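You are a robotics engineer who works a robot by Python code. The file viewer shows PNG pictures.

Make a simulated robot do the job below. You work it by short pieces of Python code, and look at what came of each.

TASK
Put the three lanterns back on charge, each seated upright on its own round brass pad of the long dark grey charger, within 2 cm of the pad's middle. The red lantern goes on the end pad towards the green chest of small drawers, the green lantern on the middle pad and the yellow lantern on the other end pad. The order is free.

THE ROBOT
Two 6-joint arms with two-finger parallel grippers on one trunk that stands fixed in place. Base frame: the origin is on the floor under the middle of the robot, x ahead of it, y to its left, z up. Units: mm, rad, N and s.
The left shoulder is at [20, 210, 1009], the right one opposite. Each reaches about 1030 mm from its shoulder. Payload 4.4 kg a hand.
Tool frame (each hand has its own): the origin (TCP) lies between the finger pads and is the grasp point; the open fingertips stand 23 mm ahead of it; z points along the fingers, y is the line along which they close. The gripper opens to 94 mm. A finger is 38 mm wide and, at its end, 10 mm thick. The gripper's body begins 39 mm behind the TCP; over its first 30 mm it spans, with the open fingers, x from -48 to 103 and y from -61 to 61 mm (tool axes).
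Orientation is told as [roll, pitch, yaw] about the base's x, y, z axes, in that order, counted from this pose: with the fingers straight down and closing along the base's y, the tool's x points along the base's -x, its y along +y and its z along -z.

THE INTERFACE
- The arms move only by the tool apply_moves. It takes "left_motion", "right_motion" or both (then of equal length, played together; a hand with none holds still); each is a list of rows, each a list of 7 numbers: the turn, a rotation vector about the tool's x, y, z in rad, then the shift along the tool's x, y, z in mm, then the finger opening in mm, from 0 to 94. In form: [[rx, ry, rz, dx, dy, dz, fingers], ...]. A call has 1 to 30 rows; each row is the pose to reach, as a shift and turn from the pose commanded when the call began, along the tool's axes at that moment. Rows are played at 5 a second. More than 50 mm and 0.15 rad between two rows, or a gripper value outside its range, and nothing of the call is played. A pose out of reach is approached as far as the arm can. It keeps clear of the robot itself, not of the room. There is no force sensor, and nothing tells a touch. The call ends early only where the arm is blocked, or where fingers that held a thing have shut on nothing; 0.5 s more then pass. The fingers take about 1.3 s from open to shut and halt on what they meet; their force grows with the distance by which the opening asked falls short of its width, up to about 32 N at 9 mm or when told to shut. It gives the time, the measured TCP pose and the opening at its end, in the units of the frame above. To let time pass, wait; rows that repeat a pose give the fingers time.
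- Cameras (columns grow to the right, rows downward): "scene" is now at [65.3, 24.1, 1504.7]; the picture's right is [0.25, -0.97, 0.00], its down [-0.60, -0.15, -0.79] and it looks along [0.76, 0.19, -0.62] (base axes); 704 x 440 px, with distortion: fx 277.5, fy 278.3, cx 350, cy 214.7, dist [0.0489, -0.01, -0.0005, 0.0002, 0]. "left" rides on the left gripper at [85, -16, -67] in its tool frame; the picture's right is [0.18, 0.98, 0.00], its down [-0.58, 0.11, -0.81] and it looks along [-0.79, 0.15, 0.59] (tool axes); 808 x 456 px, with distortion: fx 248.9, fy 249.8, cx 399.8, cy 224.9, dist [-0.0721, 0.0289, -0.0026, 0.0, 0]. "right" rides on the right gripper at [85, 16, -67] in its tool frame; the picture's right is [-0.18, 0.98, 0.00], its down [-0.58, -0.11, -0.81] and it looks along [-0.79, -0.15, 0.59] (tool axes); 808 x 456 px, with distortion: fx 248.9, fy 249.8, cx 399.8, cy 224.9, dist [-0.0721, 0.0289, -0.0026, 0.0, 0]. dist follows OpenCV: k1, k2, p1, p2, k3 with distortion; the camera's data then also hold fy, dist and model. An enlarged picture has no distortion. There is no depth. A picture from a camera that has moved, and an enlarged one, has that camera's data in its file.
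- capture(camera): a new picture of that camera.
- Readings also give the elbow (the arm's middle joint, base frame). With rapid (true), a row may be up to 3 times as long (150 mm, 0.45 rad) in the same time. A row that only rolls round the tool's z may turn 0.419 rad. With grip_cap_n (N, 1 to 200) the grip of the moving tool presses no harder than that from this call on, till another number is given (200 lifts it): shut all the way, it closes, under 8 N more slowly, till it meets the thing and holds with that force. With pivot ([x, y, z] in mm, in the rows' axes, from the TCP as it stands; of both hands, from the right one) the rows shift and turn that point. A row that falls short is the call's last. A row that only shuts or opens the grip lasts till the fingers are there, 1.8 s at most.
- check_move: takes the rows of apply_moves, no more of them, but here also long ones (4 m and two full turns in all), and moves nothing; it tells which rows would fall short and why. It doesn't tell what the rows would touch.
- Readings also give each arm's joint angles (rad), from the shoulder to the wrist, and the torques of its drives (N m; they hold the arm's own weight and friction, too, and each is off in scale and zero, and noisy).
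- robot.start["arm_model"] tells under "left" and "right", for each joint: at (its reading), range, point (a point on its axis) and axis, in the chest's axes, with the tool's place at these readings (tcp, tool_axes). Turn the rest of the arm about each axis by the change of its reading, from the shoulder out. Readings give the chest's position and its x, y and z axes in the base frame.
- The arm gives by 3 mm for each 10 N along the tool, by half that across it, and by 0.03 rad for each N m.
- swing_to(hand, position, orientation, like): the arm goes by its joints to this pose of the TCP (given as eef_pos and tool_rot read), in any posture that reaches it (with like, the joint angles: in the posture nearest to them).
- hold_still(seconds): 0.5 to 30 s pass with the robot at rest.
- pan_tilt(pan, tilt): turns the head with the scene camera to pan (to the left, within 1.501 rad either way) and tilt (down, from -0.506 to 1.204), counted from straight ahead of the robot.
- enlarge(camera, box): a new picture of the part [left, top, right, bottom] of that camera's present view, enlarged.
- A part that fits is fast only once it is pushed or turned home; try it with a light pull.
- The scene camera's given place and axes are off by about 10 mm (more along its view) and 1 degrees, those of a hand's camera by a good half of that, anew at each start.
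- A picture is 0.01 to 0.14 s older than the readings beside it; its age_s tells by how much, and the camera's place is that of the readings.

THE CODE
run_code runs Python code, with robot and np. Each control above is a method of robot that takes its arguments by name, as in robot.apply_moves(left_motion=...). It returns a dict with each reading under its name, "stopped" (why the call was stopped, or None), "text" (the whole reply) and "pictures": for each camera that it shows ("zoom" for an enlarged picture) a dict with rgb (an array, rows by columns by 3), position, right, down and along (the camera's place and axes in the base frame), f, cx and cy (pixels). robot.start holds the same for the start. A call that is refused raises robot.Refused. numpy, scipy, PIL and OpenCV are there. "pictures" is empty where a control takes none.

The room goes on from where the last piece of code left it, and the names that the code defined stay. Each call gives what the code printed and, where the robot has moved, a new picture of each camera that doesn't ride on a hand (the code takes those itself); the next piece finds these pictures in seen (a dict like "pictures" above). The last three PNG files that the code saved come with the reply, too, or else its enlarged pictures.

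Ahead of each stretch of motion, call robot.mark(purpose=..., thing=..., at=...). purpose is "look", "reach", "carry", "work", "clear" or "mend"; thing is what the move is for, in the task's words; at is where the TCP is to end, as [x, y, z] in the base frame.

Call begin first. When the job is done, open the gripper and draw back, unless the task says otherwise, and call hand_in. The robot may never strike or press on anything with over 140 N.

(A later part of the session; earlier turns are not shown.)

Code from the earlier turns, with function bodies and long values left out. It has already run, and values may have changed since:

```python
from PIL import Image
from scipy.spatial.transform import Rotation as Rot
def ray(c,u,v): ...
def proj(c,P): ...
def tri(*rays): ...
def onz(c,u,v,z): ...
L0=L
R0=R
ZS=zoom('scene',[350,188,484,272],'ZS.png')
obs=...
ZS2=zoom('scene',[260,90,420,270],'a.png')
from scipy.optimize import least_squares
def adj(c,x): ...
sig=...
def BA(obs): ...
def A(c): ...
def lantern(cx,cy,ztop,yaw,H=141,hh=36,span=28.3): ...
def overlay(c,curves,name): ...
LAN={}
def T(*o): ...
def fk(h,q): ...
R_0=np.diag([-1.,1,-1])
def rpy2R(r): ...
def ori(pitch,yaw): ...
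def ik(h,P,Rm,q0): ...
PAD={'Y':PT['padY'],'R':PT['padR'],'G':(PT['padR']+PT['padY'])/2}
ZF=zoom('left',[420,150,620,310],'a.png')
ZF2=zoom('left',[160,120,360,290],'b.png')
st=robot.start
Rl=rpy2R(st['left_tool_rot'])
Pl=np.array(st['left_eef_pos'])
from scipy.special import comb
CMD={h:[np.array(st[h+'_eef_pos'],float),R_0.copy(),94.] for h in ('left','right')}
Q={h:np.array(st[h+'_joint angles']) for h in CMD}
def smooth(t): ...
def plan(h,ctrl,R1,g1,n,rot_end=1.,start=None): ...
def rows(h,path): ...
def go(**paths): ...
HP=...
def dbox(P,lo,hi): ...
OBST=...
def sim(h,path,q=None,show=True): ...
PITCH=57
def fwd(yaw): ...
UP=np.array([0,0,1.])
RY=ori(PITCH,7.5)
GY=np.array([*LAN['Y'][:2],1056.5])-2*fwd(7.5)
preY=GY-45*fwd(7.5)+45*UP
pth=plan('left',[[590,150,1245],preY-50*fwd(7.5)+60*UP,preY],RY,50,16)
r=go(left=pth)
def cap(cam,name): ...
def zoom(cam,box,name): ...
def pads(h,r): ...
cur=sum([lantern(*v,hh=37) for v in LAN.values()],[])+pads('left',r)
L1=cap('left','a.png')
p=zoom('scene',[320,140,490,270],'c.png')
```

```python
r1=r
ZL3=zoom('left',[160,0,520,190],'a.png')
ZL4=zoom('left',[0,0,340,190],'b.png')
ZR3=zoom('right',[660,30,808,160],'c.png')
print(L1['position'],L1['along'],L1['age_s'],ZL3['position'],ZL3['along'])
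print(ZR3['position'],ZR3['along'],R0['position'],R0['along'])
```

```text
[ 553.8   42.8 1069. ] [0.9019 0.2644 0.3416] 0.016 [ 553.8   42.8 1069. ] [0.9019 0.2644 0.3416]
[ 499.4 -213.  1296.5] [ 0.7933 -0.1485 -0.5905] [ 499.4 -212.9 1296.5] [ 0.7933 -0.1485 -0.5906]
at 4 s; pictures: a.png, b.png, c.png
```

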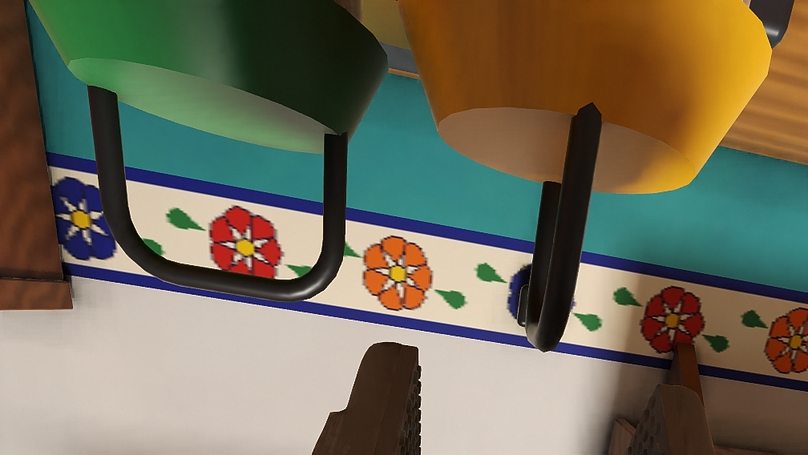

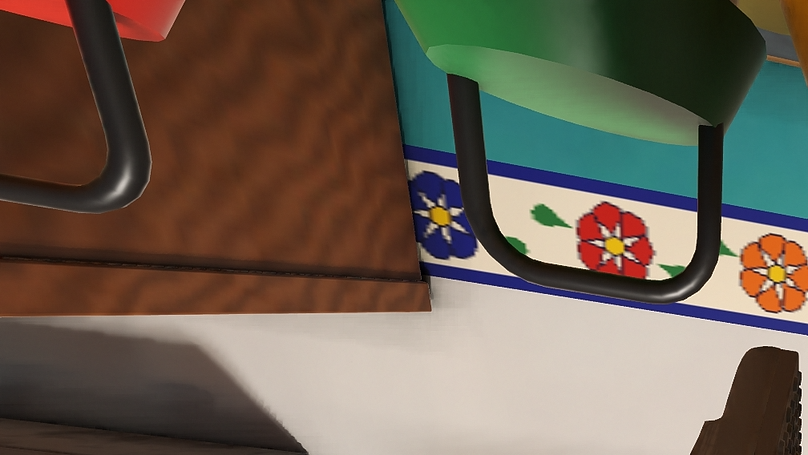

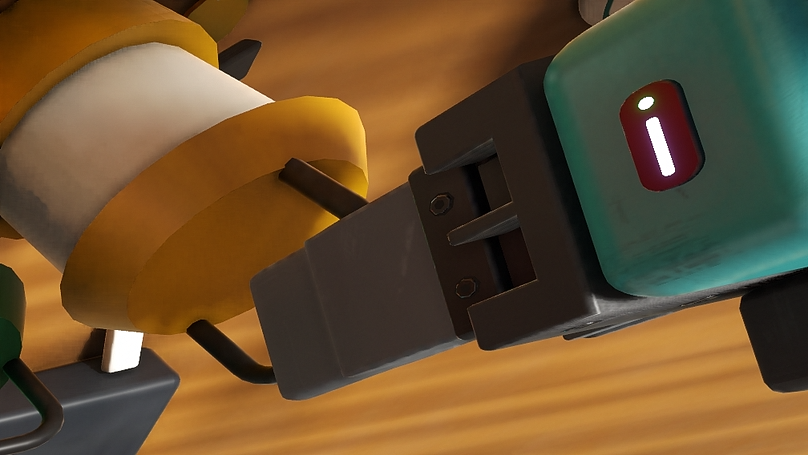

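```python
obs['Ynear'].append((ZL3,587,113));obs['Yfar'].append((ZL3,552,183));obs['Gl'].append((ZL3,336,136));obs['Gr'].append((ZL3,102,88))
obs['clothNR']=[(ZS2,102,381),(L0,539,40)];obs['clothFR']=[(ZS2,187,242),(ZF,268,135)]
def tp(h,r,p): return np.array(r[h+'_eef_pos'])+rpy2R(r[h+'_tool_rot'])@np.array(p,float)
known=[(ZR3,250,278,tp('left',r1,[18.3,-34,22.3]),6),(ZR3,281,396,tp('left',r1,[-18.3,-34,22.3]),6),
 (ZF,334,62,tp('left',st,[18.3,47,22.3]),6),(ZF,248,188,tp('left',st,[-18.3,47,22.3]),6),
 (ZF2,498,57,tp('left',st,[18.3,-47,22.3]),8),(ZF2,530,207,tp('left',st,[-18.3,-47,22.3]),6)]
def BA(obs,known,verbose=True):
    ks=list(obs);P0=np.array([tri(*[ray(*o) for o in obs[k]])[0] for k in ks])
    def res(x,pr=False):
        cam={n:x[6*i:6*i+6]*sig[n] for i,n in enumerate('SLR')};P=x[18:].reshape(-1,3);r=list(x[:18])
        for k,p in zip(ks,P):
            es=[(proj(adj(c,cam[c['id']]),p)[0]-[u,v]) for c,u,v in obs[k]]
            for e,(c,_,_) in zip(es,obs[k]): r+=list(e/np.hypot(2.5 if k.startswith('ch') or 'sw' in k else 1.0,.5*c['f']/np.linalg.norm(p-c['position'])))
            if pr: print(k,p.round(1),[e.round(1).tolist() for e in es])
        for c,u,v,p,s_ in known:
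            e=proj(adj(c,cam[c['id']]),p)[0]-[u,v];r+=list(e/s_)
            if pr: print('known',e.round(1))
        D=dict(zip(ks,P));zs=np.array([D[k][2] for k in ['Ynear','Yfar','Gl','Gr','Rl','Rr']])
        r+=list((zs-zs.mean())/.4);r.append((D['padR'][2]-D['padY'][2])/.2);r.append((D['clothNR'][2]-D['clothFR'][2])/2)
        return np.array(r)
    o=least_squares(res,np.r_[np.zeros(18),P0.ravel()],loss='soft_l1',f_scale=2)
    x=o.x;print('cost',o.cost);res(x,verbose)
    return {n:x[6*i:6*i+6]*sig[n] for i,n in enumerate('SLR')},dict(zip(ks,x[18:].reshape(-1,3)))
CAM,PT=BA(obs,known);print(CAM)
def upd():
    for n,(a,b) in {'Y':('Ynear','Yfar'),'G':('Gr','Gl'),'R':('Rr','Rl')}.items():
        m=(PT[a]+PT[b])/2;d=PT[b]-PT[a];LAN[n]=(*m,np.arctan2(d[1],d[0]));print(n,m,np.degrees(LAN[n][3]),np.linalg.norm(d))
    PAD.update({'Y':PT['padY'],'R':PT['padR'],'G':(PT['padR']+PT['padY'])/2})
upd()
cur=sum([lantern(*v,hh=37,H=138) for v in LAN.values()],[])+pads('left',r1)
overlay(ZL3,lantern(*LAN['Y'],hh=37)[2:]+lantern(*LAN['G'],hh=37)[2:]+pads('left',r1),'a.png');overlay(ZR3,cur,'b.png');overlay(ZS,cur[:-2],'c.png')
```

```text
cost 15.042520533322358
Ynear [ 664.1   73.8 1029.8] [[0.6, 0.7], [-0.7, 1.7], [0.3, -0.8], [0.4, 1.2]]
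Yfar [ 719.4   80.9 1030.2] [[-0.5, 0.2], [-0.0, 0.3], [1.0, -0.8]]
Gl [ 724.2   23.  1030.2] [[-0.3, 0.4], [-0.4, 0.5], [-0.1, 0.1], [0.6, -0.6]]
Gr [ 731.5  -32.7 1030.3] [[0.2, -0.2], [0.8, -0.9], [-0.1, 0.6], [-0.5, -0.0]]
Rl [ 741.8 -105.4 1030.1] [[0.0, -0.6], [-0.0, -0.3]]
Rr [ 748.3 -160.9 1030.2] [[-0.4, 0.0], [-0.5, -0.1]]
padR [ 960.9 -105.1  923.7] [[-0.1, 0.2], [0.2, 0.3], [-0.5, -0.4]]
padY [927.2 151.7 923.7] [[0.5, -0.2], [0.5, -0.0]]
wsw [831.  185.1 902. ] [[0.5, 0.1], [0.2, 1.3], [0.1, -1.2]]
chBR [1042.4 -163.6  920.6] [[0.2, 0.0], [0.0, 0.5], [0.2, -0.6]]
chBL [990.  229.6 920.2] [[-1.6, -1.0], [-1.4, 1.6], [-1.0, -2.8]]
chFR [ 899.4 -187.   916.9] [[-0.1, 0.7], [-0.1, -0.9]]
keyhead [674.3 138.1 896. ] [[-0.6, -0.6], [0.2, -2.6], [-0.1, 1.4]]
tabBR [1171.3 -217.9  888.5] [[-0.1, 0.4], [-0.1, 0.5]]
Gsw [672.3 -12.8 923.3] [[1.8, 0.1], [0.7, 0.1], [1.0, -0.4]]
Rsw [ 689.7 -141.4  923.2] [[0.8, -0.7], [0.5, -0.5], [0.3, -0.5]]
clothNR [585.  512.1 896.1] [[-0.1, -0.2], [-0.1, -0.1]]
clothFR [903.8 556.1 896.3] [[-0.4, 0.5], [-0.3, 0.3]]
known [-0.3 -3. ]
known [2.9 1.2]
known [-6.2 -0.5]
known [-2.1 -0.4]
known [6.2 0.7]
known [ 2.4 -2.1]
{'S': array([ 6.7723, -3.8671, -0.9374, -0.0038, -0.0065, -0.003 ]), 'L': array([ 3.4918, -1.4642, -4.5757, -0.0024, -0.0092, -0.0042]), 'R': array([  0.8197,   0.0198, -10.8423,   0.002 ,  -0.0013,   0.0057])}
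Y [ 691.7556   77.3469 1029.995 ] 7.391780530559863 55.71936148565515
G [ 727.8263   -4.8568 1030.2698] 97.42143686553365 56.158373084761315
R [ 745.0465 -133.1354 1030.1323] 96.68250217753703 55.848237930275346
at 4 s; pictures: a.png, b.png, c.png
```

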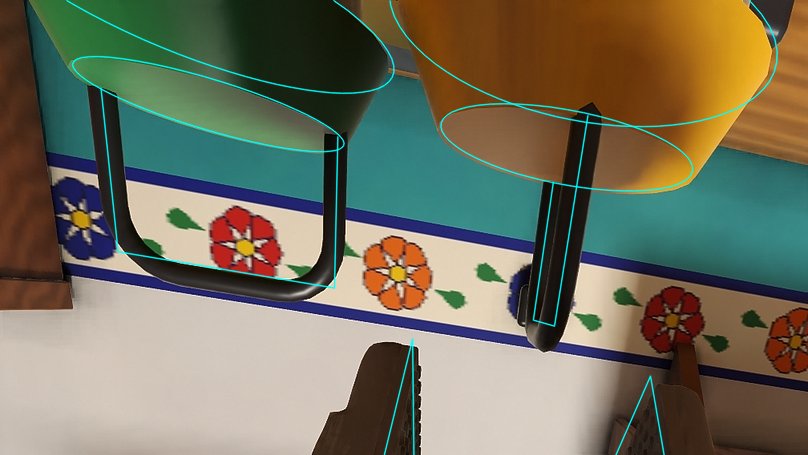

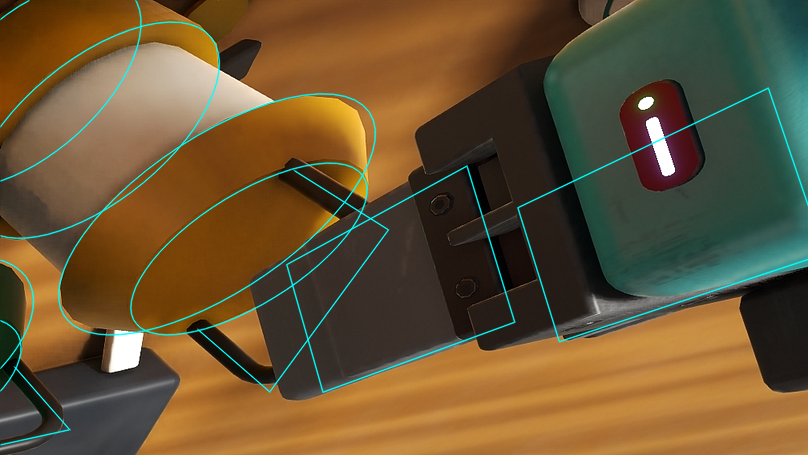

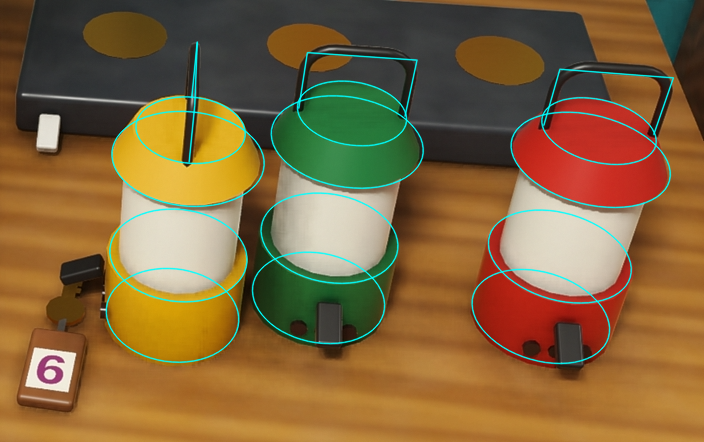

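```python
GY=np.array([*LAN['Y'][:2],1064.5])-2*fwd(7.5)+[0,0.8,0]
robot.mark(purpose='reach',thing='yellow lantern',at=GY.tolist())
pth=plan('left',[GY],RY,50,6)+[[GY,RY,0]]
r2=go(left=pth)
L2=cap('left','a.png')
ZR4=zoom('right',[560,0,808,200],'b.png')
```

```text
left cmd [ 689.8   77.9 1064.5] got [689.5, 77.5, 1065.2] [ -0.1 -57.    7.4] gap 5.9 q [-0.279, 0.581, 0.0, 2.051, -2.239, 0.696, 2.297] tq [-9.59, -24.76, 0.22, -8.9, -0.13, 0.56, -0.14]
t 6.1 stopped None
at 6 s; pictures: scene, a.png, b.png
```

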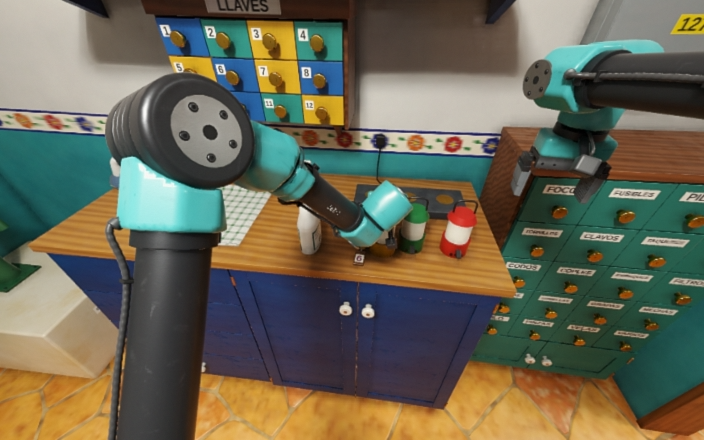

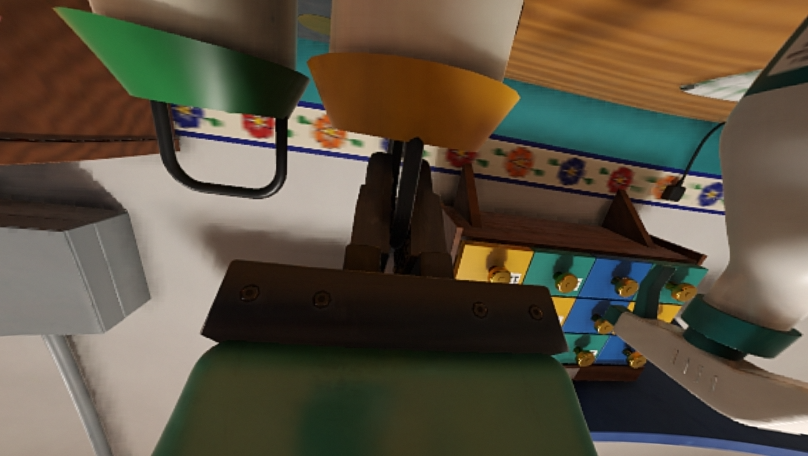

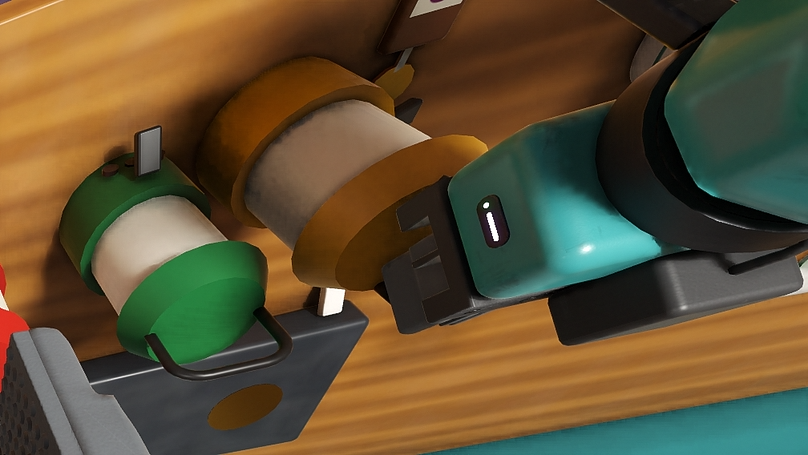

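```python
RISE=29.7
def place_pos(n,G): return G+np.array([PAD[n][0]-LAN[n][0],PAD[n][1]-LAN[n][1],RISE])
PY=place_pos('Y',GY)
pth=plan('left',[GY+[-3,8,70],GY+[10,35,100],PY+[-70,-10,55],PY+[0,0,50],PY+[0,0,16]],RY,0,18)
sim('left',pth[::3])
ck=robot.check_move(left_motion=rows('left',pth))['text'];print(ck)
assert 'every row' in ck
robot.mark(purpose='carry',thing='yellow lantern',at=PY.tolist())
r3=go(left=pth)
L3=cap('left','a.png')
ZR5=zoom('right',[540,110,720,240],'b.png')
ZS5=zoom('scene',[330,140,480,240],'c.png')
```

```text
[ 690.   78. 1067.] [-0.28  0.58  0.    2.05 -2.23  0.7   2.29] e0.0 dq0.01 {'bottle': 121, 'head': 136, 'chest': 312}
[ 693.   86. 1103.] [-0.3   0.53  0.    2.02 -2.13  0.66  2.18] e0.0 dq0.10 {'bottle': 113, 'head': 128, 'chest': 317}
[ 737.  109. 1140.] [-0.28  0.54  0.    1.87 -1.99  0.59  1.98] e0.0 dq0.20 {'bottle': 103, 'head': 109, 'chest': 322}
[ 811.  130. 1147.] [-0.24  0.65  0.    1.64 -1.83  0.52  1.77] e0.0 dq0.24 {'bottle': 105, 'head': 95, 'chest': 329}
[ 880.  145. 1140.] [-0.21  0.79  0.    1.38 -1.63  0.48  1.53] e0.0 dq0.26 {'bottle': 109, 'head': 92, 'chest': 329}
[ 922.  152. 1120.] [-0.2   0.9   0.    1.19 -1.5   0.46  1.37] e0.0 dq0.18 {'bottle': 128, 'head': 79, 'chest': 331}
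every row is in reach
left cmd [ 925.2  152.3 1110.2] got [748.5, 111.7, 1144.0] [ -0.2 -57.    7.5] gap 0.0 q [-0.269, 0.553, 0.0, 1.84, -1.963, 0.567, 1.948] tq [-10.49, -25.98, 0.11, -10.37, -0.47, 0.32, -0.05]
t 8.0 stopped stopped in row 8 (left hand): the held thing left the tool; the commanded pose is now the measured one
t: 8.0
left_eef_pos: [748.5, 111.7, 1144.0]
left_tool_rot: [-0.004, -0.994, 0.131]
left_finger_gap: 0.0
left_joint angles: [-0.269, 0.553, 0.0, 1.84, -1.963, 0.567, 1.948]
left_joint torques: [-10.49, -25.98, 0.11, -10.37, -0.47, 0.32, -0.05]
left_elbow: [288.3, 266.2, 1388.2]
right_eef_pos: [584.4, -228.7, 1233.1]
right_tool_rot: [0.001, 0.0, -0.001]
right_finger_gap: 94.1
right_joint angles: [-0.325, 0.353, 0.0, 1.506, -0.335, 1.408, 0.4]
right_joint torques: [-8.68, -20.45, 1.49, -8.88, -0.66, 0.08, 0.35]
right_elbow: [207.9, -295.6, 1430.3]
left joints allow a turn about the tool's z of: [4.887, -1.047]
chest position: [-0.3, 0.2, 1008.3]
chest axes: [[1.0, 0.0, 0.0], [0.0, 1.0, 0.0], [0.0, 0.0, 1.0]]
head pan, tilt: [0.248, 0.663]
stopped in row 8 (left hand): the held thing left the tool; the commanded pose is now the measured one
Traceback (most recent call last):
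  File "code13", line 10, in <module>
    r3=go(left=pth)
  File "code8", line 23, in go
    if r['stopped']: print(r['text']);raise RuntimeError('stopped')
                                      ^^^^^^^^^^^^^^^^^^^^^^^^^^^^^
RuntimeError: stopped
at 8 s; pictures: scene
```

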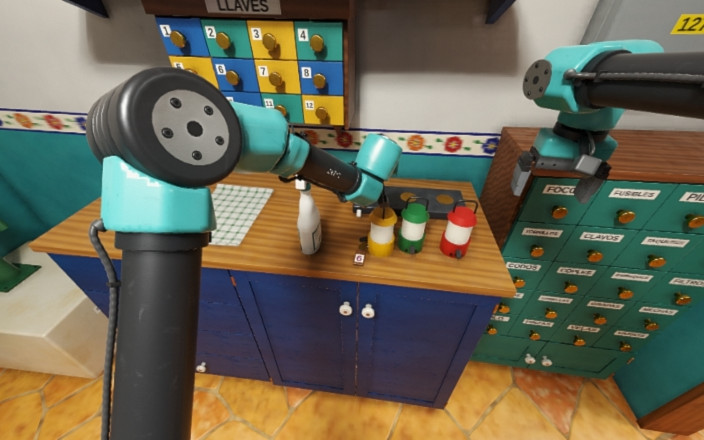

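```python
CMD['left']=[np.array([748.5,111.7,1144.0]),rpy2R([-0.004,-0.994,0.131]),0.];Q['left']=np.array([-0.269,0.553,0.0,1.84,-1.963,0.567,1.948])
ZS5=zoom('scene',[350,188,484,272],'a.png')
ZR5=zoom('right',[540,0,760,160],'b.png')
overlay(ZR5,lantern(*LAN['Y'],hh=38.5,H=136),'c.png')
```

```text
at 8 s; pictures: a.png, b.png, c.png
```

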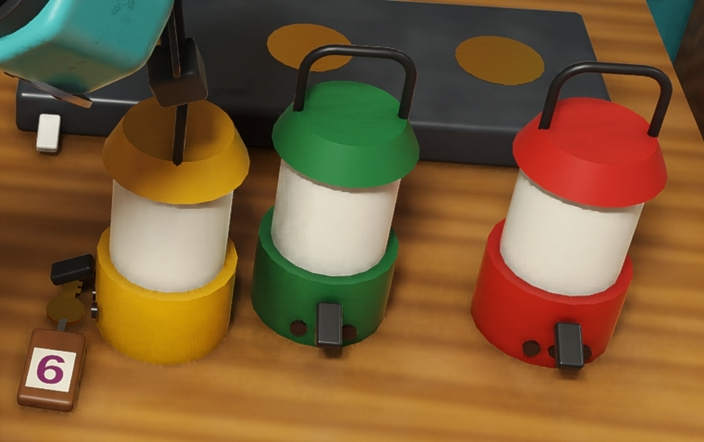

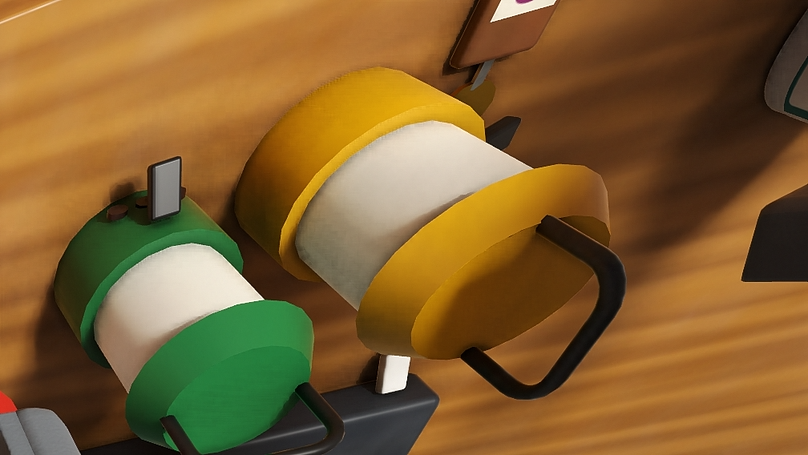

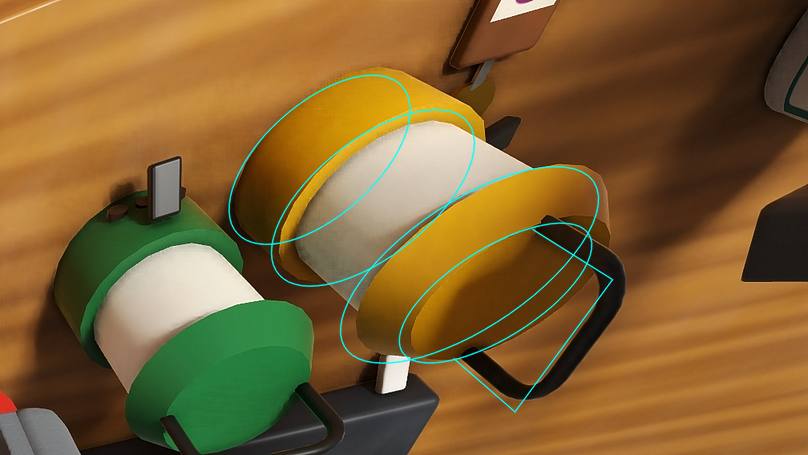

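```python
a=T((ZS5,178,160),(ZR5,547,225));b=onz(A(ZR5),470,354,1030.1);print(a,b,onz(A(ZR5),547,225,1030.1))
print(ZL3['f'])
m=(a[0]+b)/2;d=b-a[0];LANY0=LAN['Y'];LAN['Y']=(m[0],m[1],1030.1,np.arctan2(d[1],d[0]));print(LAN['Y'],np.degrees(LAN['Y'][3]))
overlay(ZR5,lantern(*LAN['Y'],hh=38.5,H=136),'c.png')
overlay(L2,lantern(*LANY0,hh=38.5)[2:]+lantern(*LAN['G'],hh=38.5)[2:]+pads('left',r2),'a.png')
Image.open('a.png').crop((130,0,560,300)).resize((1075,750),Image.LANCZOS).save('a.png')
```

```text
(array([ 663.9,   79.2, 1029.5]), [0.3, 0.3]) [ 718.8   86.7 1030.1] [ 663.2   78.2 1030.1]
535.1
(np.float64(691.3499999999999), np.float64(82.95), 1030.1, np.float64(0.13577155694579832)) 7.779137190914361
at 8 s; pictures: c.png, a.png
```

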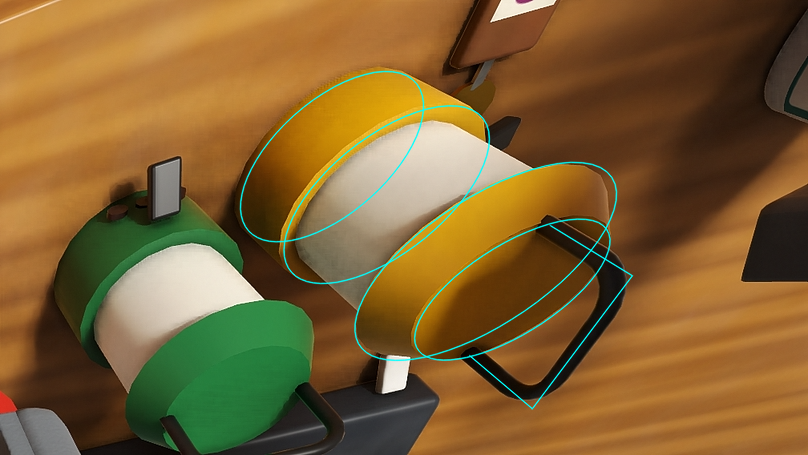

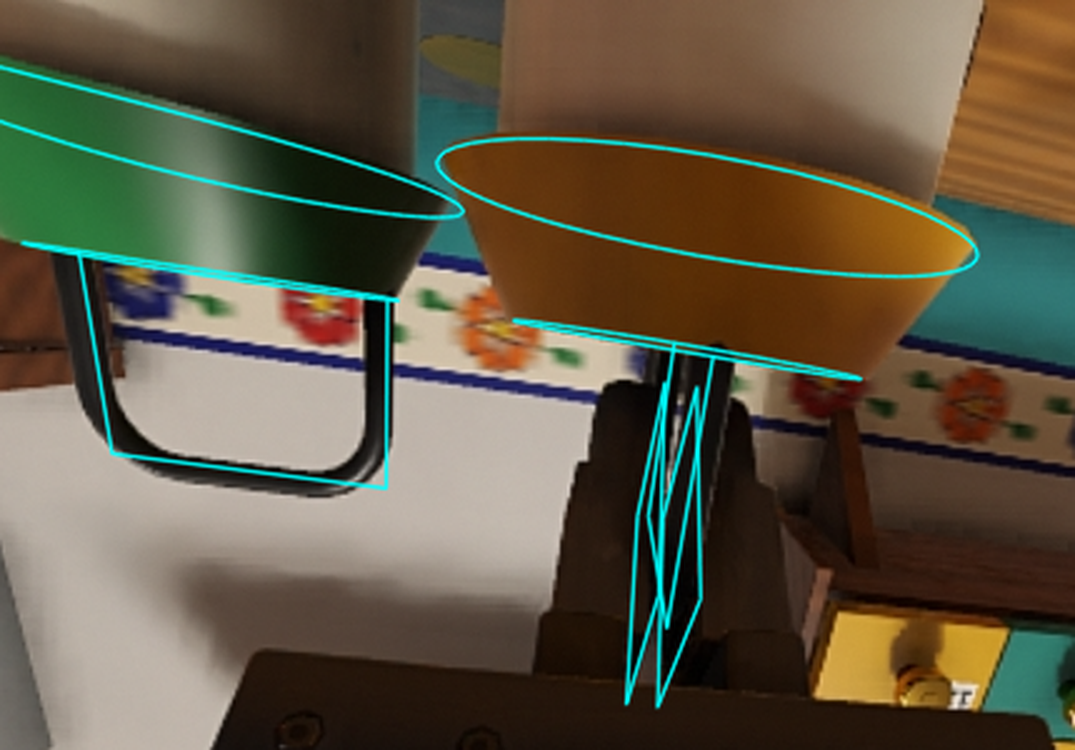

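```python
RY=ori(PITCH,7.7)
GY=np.array([*LAN['Y'][:2],1062.5])-2*fwd(7.5)
robot.mark(purpose='mend',thing='yellow lantern',at=GY.tolist())
pth=plan('left',[[690,86,1150],GY+[-8,-1,65],GY],RY,40,11,rot_end=.5)+[[GY,RY,0]]
r4=go(left=pth)
L4=cap('left','a.png')
robot.mark(purpose='carry',thing='yellow lantern',at=place_pos('Y',GY).tolist())
r5=go(left=plan('left',[GY+[0,0,11]],RY,0,4))
L5=cap('left','b.png')
ZR6=zoom('right',[540,0,760,160],'c.png')
print(np.abs(L5['rgb'].astype(int)-L4['rgb'])[40:150,330:500].mean())
```

```text
left cmd [ 689.4   82.7 1062.5] got [688.2, 82.8, 1062.2] [ -0.2 -57.    7.8] gap 6.0 q [-0.267, 0.581, 0.0, 2.058, -2.255, 0.703, 2.311] tq [-9.72, -24.76, -0.16, -8.58, -0.17, 0.73, -0.15]
t 11.3 stopped None
left cmd [ 689.4   82.7 1073.5] got [688.8, 82.4, 1072.7] [ -0.2 -56.9   8. ] gap 6.0 q [-0.278, 0.567, 0.0, 2.053, -2.224, 0.693, 2.281] tq [-10.42, -26.95, 0.01, -9.87, -0.46, 0.92, -0.09]
t 12.4 stopped None
4.0061675579322635
at 12 s; pictures: scene, a.png, b.png, c.png
```

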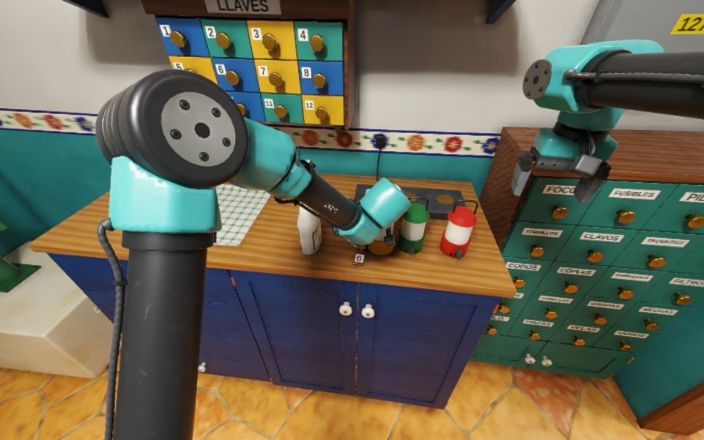

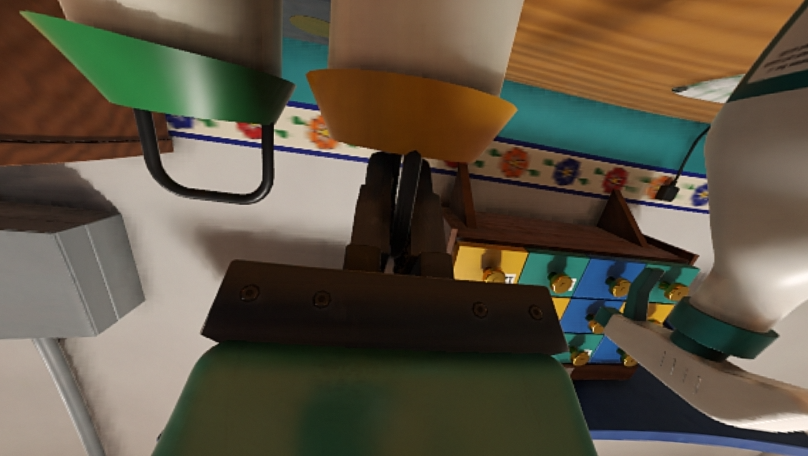

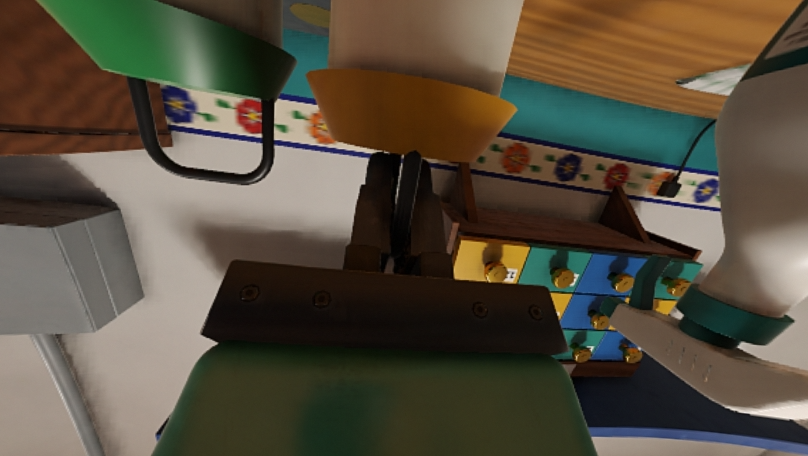

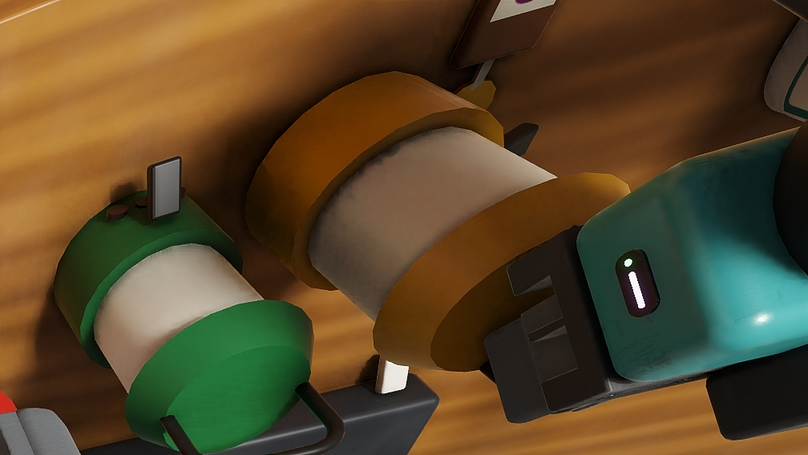

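```python
PY=place_pos('Y',GY)
P=CMD['left'][0]
pth=plan('left',[P+[10,28,18],P+[50,45,48],PY+[-70,-9,22],PY+[-5,0,28],PY+[0,0,11]],RY,0,18)
print(np.array([p[0]-GY for p in pth]).round())
r6=go(left=pth)
L6=cap('left','a.png')
ZR7=zoom('right',[540,110,720,240],'b.png')
ZS7=zoom('scene',[330,140,480,240],'c.png')
```

```text
[[  1.   2.  12.]
 [  3.   7.  16.]
 [  9.  14.  21.]
 [ 19.  21.  28.]
 [ 32.  28.  34.]
 [ 49.  34.  39.]
 [ 68.  40.  44.]
 [ 88.  45.  47.]
 [109.  49.  49.]
 [130.  53.  51.]
 [151.  57.  52.]
 [171.  60.  52.]
 [190.  63.  52.]
 [206.  65.  51.]
 [219.  67.  49.]
 [229.  68.  47.]
 [235.  69.  43.]
 [236.  69.  41.]]
left cmd [ 925.2  151.5 1103.2] got [925.4, 151.8, 1102.6] [ -0.3 -57.1   8.1] gap 6.0 q [-0.18, 0.918, 0.0, 1.206, -1.574, 0.45, 1.445] tq [-14.77, -38.14, 0.03, -12.63, -1.01, -0.17, -0.13]
t 16.3 stopped None
at 16 s; pictures: scene, a.png, b.png, c.png
```

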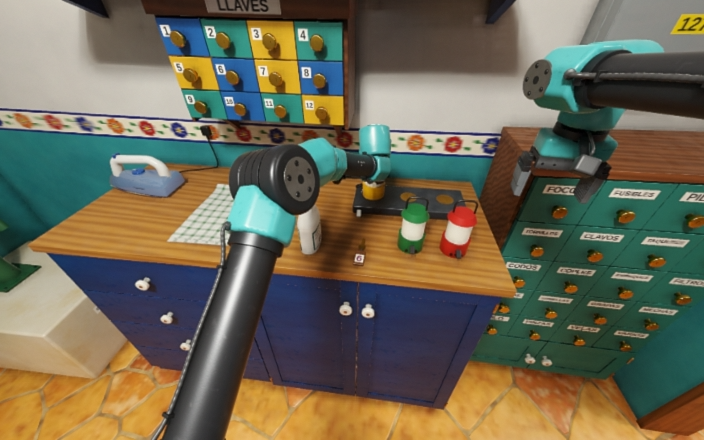

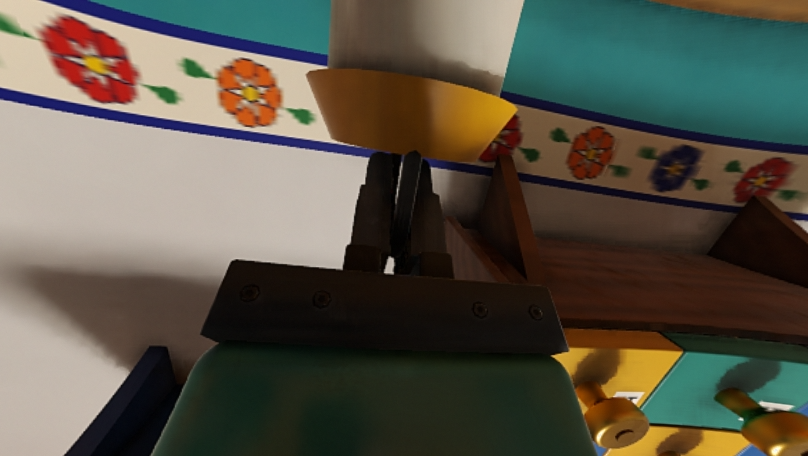

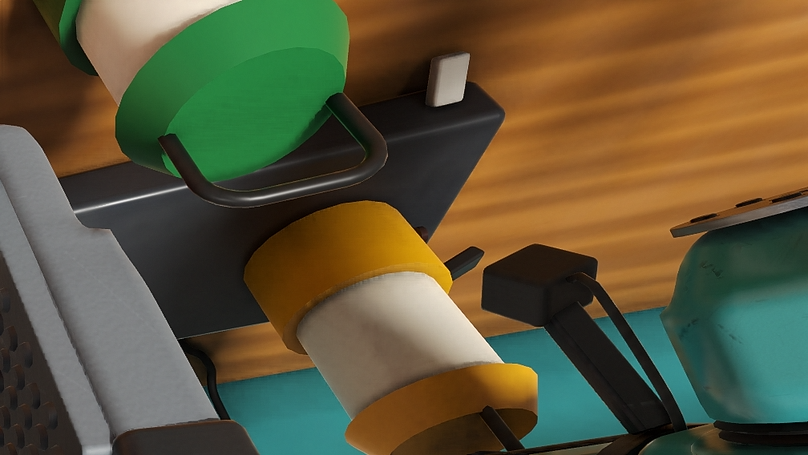

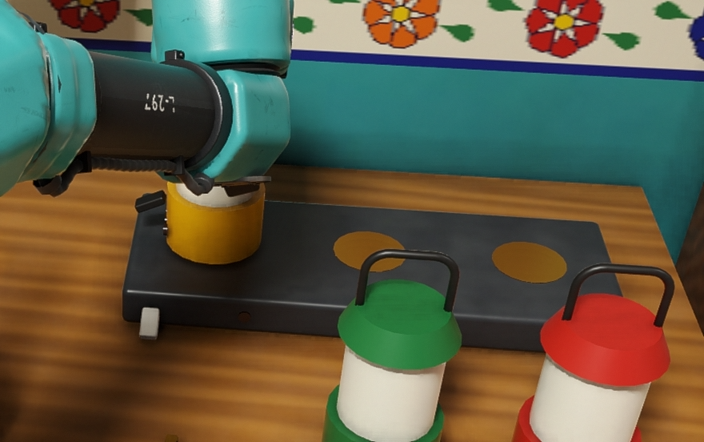

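```python
def circ(c,r):
    t=np.linspace(0,2*np.pi,80);return np.array(c)+np.stack([r*np.cos(t),r*np.sin(t),0*t],1)
dlt=np.array(r6['left_eef_pos'])-r4['left_eef_pos'];c=np.array(LAN['Y'][:3])+dlt;print(c,PAD['Y'])
cur=lantern(*c,LAN['Y'][3],hh=38.5,H=137)+[circ(PAD['Y'],29)]
overlay(ZR7,cur,'a.png');overlay(ZS7,cur,'b.png')
overlay(ZS5,lantern(*LAN['Y'],hh=38.5,H=137),'c.png')
print('switch before',T((ZS5,72,269),(ZR5,503,131)),'now',T((ZS7,150,202),(ZR7,467,261)),dlt)
```

```text
[ 928.55  151.95 1070.5 ] [927.1647 151.7478 923.734 ]
switch before (array([676.9, 135.3, 926.5]), [0.8, 0.8]) now (array([909.8, 204.3, 964.1]), [0.3, 0.3]) [237.2  69.   40.4]
at 16 s; pictures: a.png, b.png, c.png
```

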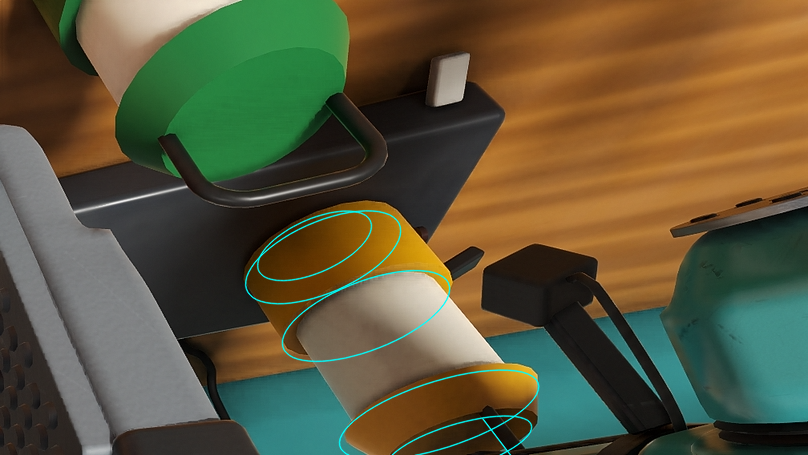

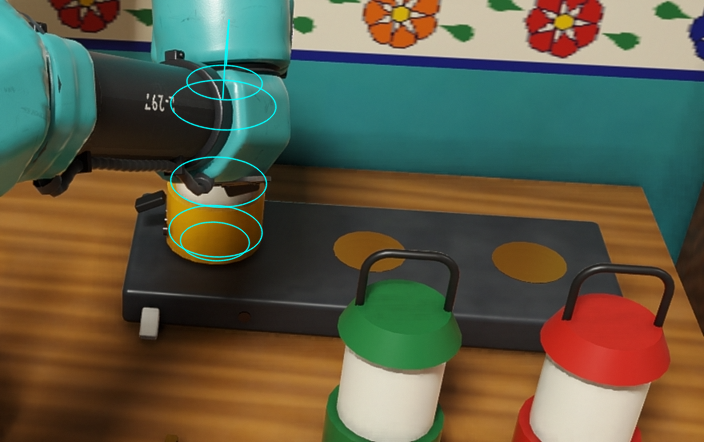

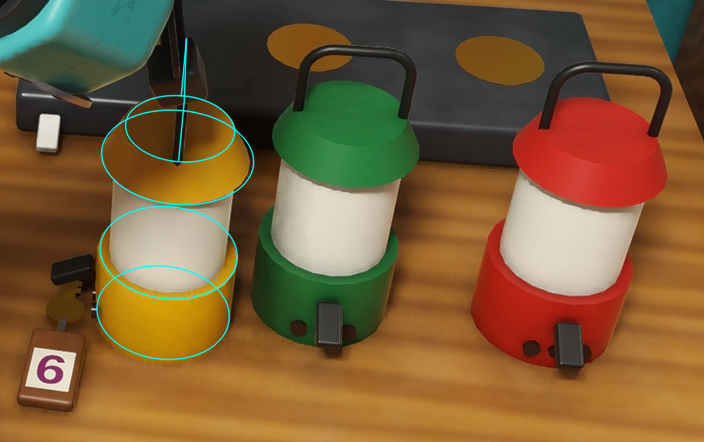

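```python
PY=PY+[2.5,0,1.0]
robot.mark(purpose='carry',thing='yellow lantern',at=PY.tolist())
r7=go(left=plan('left',[PY+[0,0,6],PY],RY,0,4))
L7=cap('left','a.png')
ZR8=zoom('right',[540,110,720,240],'b.png')
ZS8=zoom('scene',[330,140,480,240],'c.png')
```

```text
left cmd [ 927.7  151.5 1093.2] got [927.5, 151.2, 1096.6] [ -0.2 -57.2   7.7] gap 6.0 q [-0.175, 0.927, 0.0, 1.203, -1.592, 0.447, 1.457] tq [-10.34, -30.17, 0.2, -8.8, -0.17, 0.2, -0.01]
t 17.3 stopped None
at 17 s; pictures: scene, a.png, b.png, c.png
```

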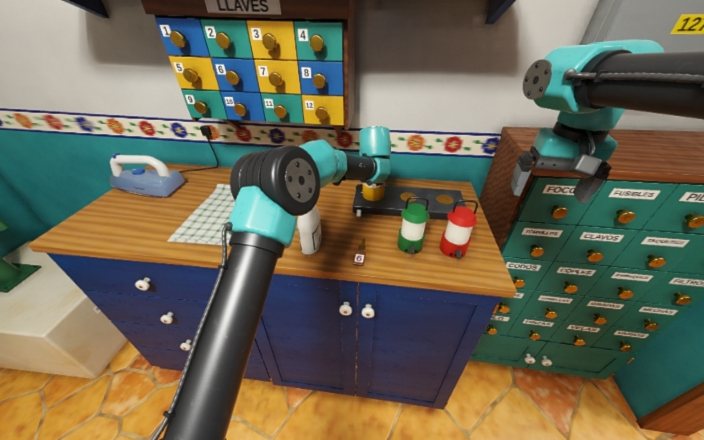

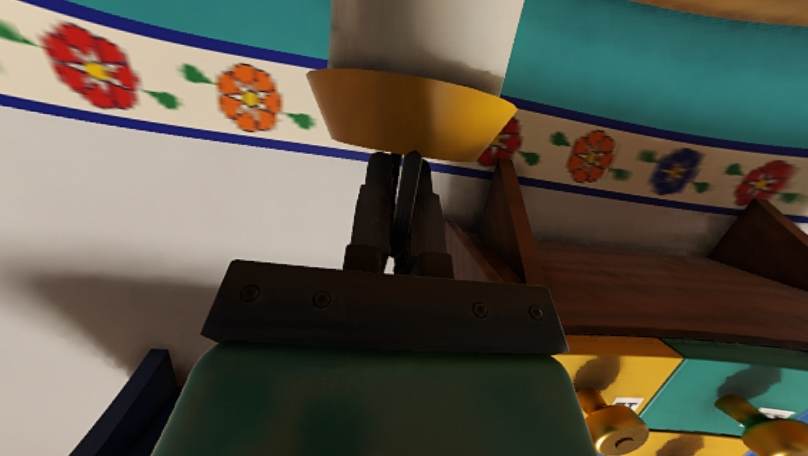

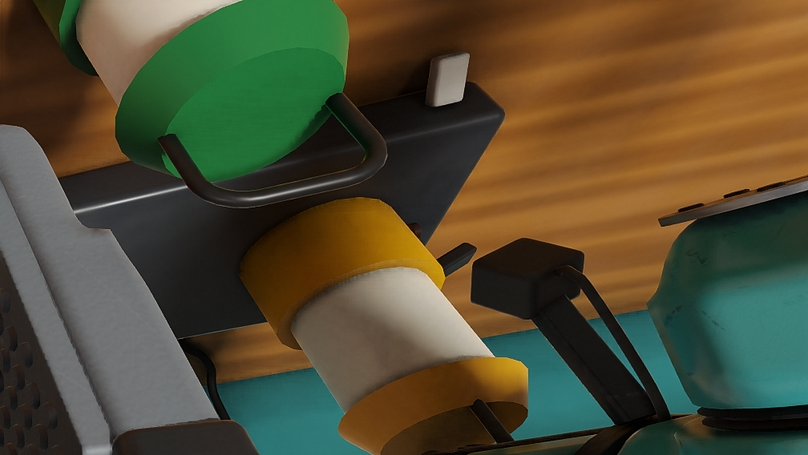

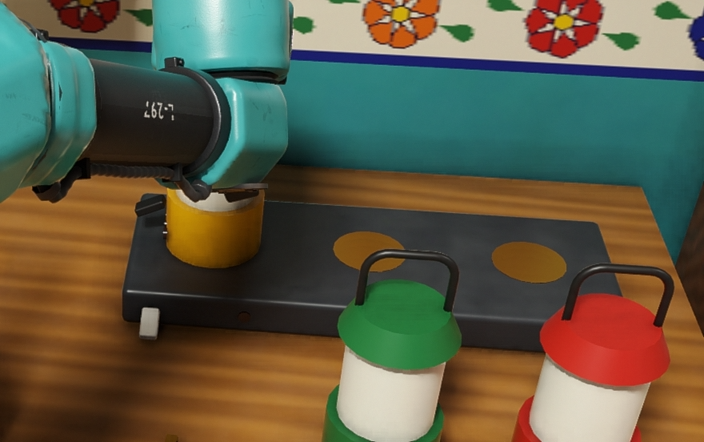

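```python
RISE=34.0
END_L=np.array([715.,215,1250])
robot.mark(purpose='clear',thing='yellow lantern',at=END_L.tolist())
P=CMD['left'][0]
op=[[P,RY,50.]]
pth=op+plan('left',[P-45*fwd(7.7)+60*UP,P-110*fwd(7.7)+135*UP,END_L],ori(20,0),94,13,start=op[0])
sim('left',pth[::2])
r8=go(left=pth)
L8=cap('left','a.png')
ZS9=zoom('scene',[340,150,490,270],'b.png')
PR_=55
RG=ori(PR_,7.4);GG=np.array([*LAN['G'][:2],1058.5])-3*fwd(7.4);preG=GG-45*fwd(7.4)+45*UP
pthG=plan('right',[[590,-70,1235],preG-45*fwd(7.4)+50*UP,preG],RG,94,15)
q=sim('right',pthG)
q=sim('right',[[GG,RG,0],[place_pos('G',GG)+20*UP,RG,0],[np.array([*LAN['R'][:2],1150]),RG,0],[np.array([*LAN['R'][:2],1100])-48*fwd(7),RG,0],[np.array([*LAN['R'][:2],1058]),RG,0],[np.array([850,-120,1100]),RG,0],[np.array([*PAD['R'][:2],1112]),RG,0]],q)
```

```text
[ 928.  151. 1093.] [-0.17  0.93  0.    1.2  -1.59  0.45  1.45] e0.0 dq0.00 {'bottle': 109, 'head': 66, 'chest': 330}
[ 917.  150. 1108.] [-0.2   0.9   0.    1.21 -1.44  0.47  1.32] e0.0 dq0.15 {'bottle': 124, 'head': 77, 'chest': 331}
[ 887.  148. 1143.] [-0.25  0.83  0.    1.2  -1.11  0.57  1.01] e0.0 dq0.33 {'bottle': 113, 'head': 98, 'chest': 333}
[ 843.  152. 1186.] [-0.3   0.75  0.    1.19 -0.82  0.74  0.73] e0.0 dq0.29 {'bottle': 111, 'head': 95, 'chest': 348}
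[ 791.  169. 1222.] [-0.33  0.65  0.    1.19 -0.63  0.93  0.56] e0.0 dq0.19 {'bottle': 130, 'head': 84, 'chest': 377}
[ 746.  193. 1242.] [-0.32  0.57  0.    1.22 -0.52  1.07  0.45] e0.0 dq0.15 {'bottle': 143, 'head': 66, 'chest': 412}
[ 719.  212. 1249.] [-0.31  0.53  0.    1.24 -0.47  1.15  0.39] e0.0 dq0.08 {'bottle': 143, 'head': 63, 'chest': 438}
left cmd [ 715.  215. 1250.] got [714.0, 215.5, 1248.9] [ -0.1 -20.1   0.2] gap 94.0 q [-0.305, 0.52, 0.0, 1.25, -0.464, 1.159, 0.386] tq [-11.05, -24.31, 0.18, -10.85, -1.3, -0.36, -0.12]
t 21.1 stopped None
[ 585. -225. 1233.] [-0.33  0.35  0.    1.51 -0.34  1.4   0.4 ] e0.0 dq0.01 {'bottle': 444, 'head': 446, 'chest': 277}
[ 585. -214. 1233.] [-0.35  0.34  0.    1.53 -0.35  1.36  0.43] e0.0 dq0.04 {'bottle': 434, 'head': 435, 'chest': 276}
[ 586. -198. 1232.] [-0.38  0.33  0.    1.56 -0.37  1.3   0.46] e0.0 dq0.06 {'bottle': 418, 'head': 418, 'chest': 274}
[ 588. -176. 1231.] [-0.41  0.33  0.    1.61 -0.4   1.21  0.51] e0.0 dq0.08 {'bottle': 398, 'head': 397, 'chest': 271}
[ 591. -152. 1227.] [-0.45  0.32  0.    1.66 -0.45  1.11  0.57] e0.0 dq0.10 {'bottle': 373, 'head': 372, 'chest': 268}
[ 596. -125. 1220.] [-0.49  0.33  0.    1.72 -0.52  0.99  0.65] e0.0 dq0.12 {'bottle': 345, 'head': 345, 'chest': 266}
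[ 603.  -99. 1210.] [-0.51  0.34  0.    1.78 -0.62  0.87  0.76] e0.0 dq0.13 {'bottle': 316, 'head': 317, 'chest': 264}
[ 612.  -74. 1196.] [-0.53  0.36  0.    1.85 -0.77  0.74  0.9 ] e0.0 dq0.15 {'bottle': 287, 'head': 291, 'chest': 262}
[ 623.  -53. 1179.] [-0.53  0.39  0.    1.91 -0.98  0.62  1.09] e0.0 dq0.21 {'bottle': 262, 'head': 268, 'chest': 260}
[ 636.  -36. 1161.] [-0.5   0.42  0.    1.97 -1.26  0.53  1.34] e0.0 dq0.28 {'bottle': 241, 'head': 251, 'chest': 258}
[ 649.  -24. 1143.] [-0.46  0.45  0.    2.01 -1.58  0.48  1.61] e0.0 dq0.32 {'bottle': 226, 'head': 239, 'chest': 254}
[ 661.  -17. 1127.] [-0.42  0.49  0.    2.02 -1.86  0.46  1.85] e0.0 dq0.28 {'bottle': 217, 'head': 231, 'chest': 250}
[ 671.  -13. 1114.] [-0.38  0.52  0.    2.01 -2.06  0.47  2.01] e0.0 dq0.20 {'bottle': 212, 'head': 227, 'chest': 246}
[ 678.  -11. 1106.] [-0.36  0.54  0.    2.   -2.18  0.48  2.11] e0.0 dq0.12 {'bottle': 210, 'head': 225, 'chest': 243}
[ 680.  -11. 1104.] [-0.35  0.55  0.    2.   -2.22  0.49  2.14] e0.0 dq0.04 {'bottle': 210, 'head': 225, 'chest': 242}
[ 725.   -5. 1058.] [-0.3   0.68  0.    1.89 -2.32  0.48  2.21] e0.0 dq0.12 {'bottle': 204, 'head': 219, 'chest': 222}
[ 941.   23. 1112.] [-0.39  1.14  0.    0.8  -0.95  0.51  0.77] e0.0 dq1.44 {'bottle': 229, 'head': 220, 'chest': 201}
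[ 745. -133. 1150.] [-0.18  0.5   0.    1.84 -2.07  0.27  1.83] e0.0 dq1.12 {'bottle': 340, 'head': 350, 'chest': 112}
[ 697. -139. 1100.] [-0.11  0.46  0.    2.   -2.52  0.32  2.25] e0.0 dq0.45 {'bottle': 338, 'head': 353, 'chest': 148}
[ 745. -133. 1058.] [-0.08  0.6   0.    1.87 -2.6   0.32  2.31] e0.0 dq0.13 {'bottle': 333, 'head': 347, 'chest': 109}
[ 850 -120 1100] [-0.16  0.75  0.    1.53 -1.89  0.24  1.63] e0.0 dq0.71 {'bottle': 335, 'head': 347, 'chest': 75}
[ 961. -105. 1112.] [-0.25  1.07  0.    0.8  -0.74  0.45  0.48] e0.0 dq1.15 {'bottle': 350, 'head': 348, 'chest': 72}
at 21 s; pictures: scene, a.png, b.png
```

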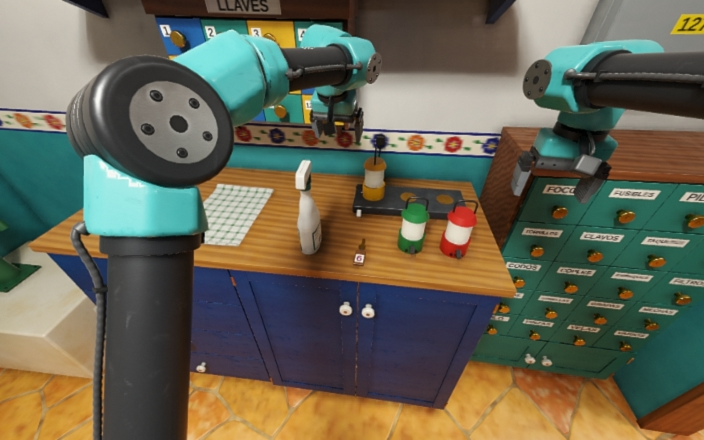

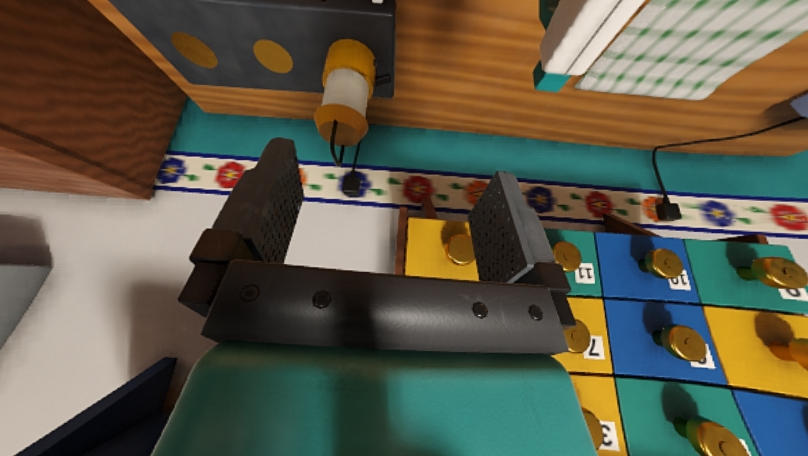

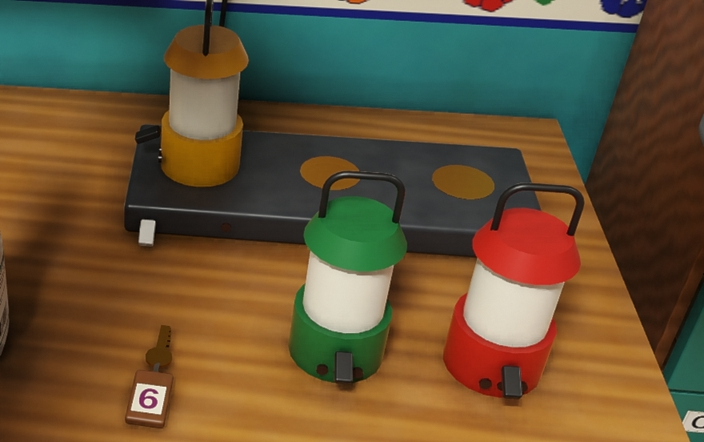

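```python
ZL9=zoom('left',[150,0,430,170],'a.png')
robot.mark(purpose='reach',thing='green lantern',at=GG.tolist())
r9=go(right=pthG)
ZR9=zoom('right',[280,0,560,200],'b.png')
R9=cap('right','c.png');overlay(R9,lantern(*LAN['G'],hh=38.5)[2:]+lantern(*LAN['R'],hh=38.5)[2:]+pads('right',r9),'c.png')
```

```text
right cmd [ 680.2  -11.  1103.5] got [681.1, -12.8, 1101.8] [  0.  -55.1   7.3] gap 94.1 q [-0.351, 0.555, 0.0, 2.002, -2.236, 0.492, 2.154] tq [-10.32, -24.46, 2.08, -7.47, 0.31, 0.72, 0.36]
t 24.6 stopped None
at 25 s; pictures: scene, a.png, b.png, c.png
```

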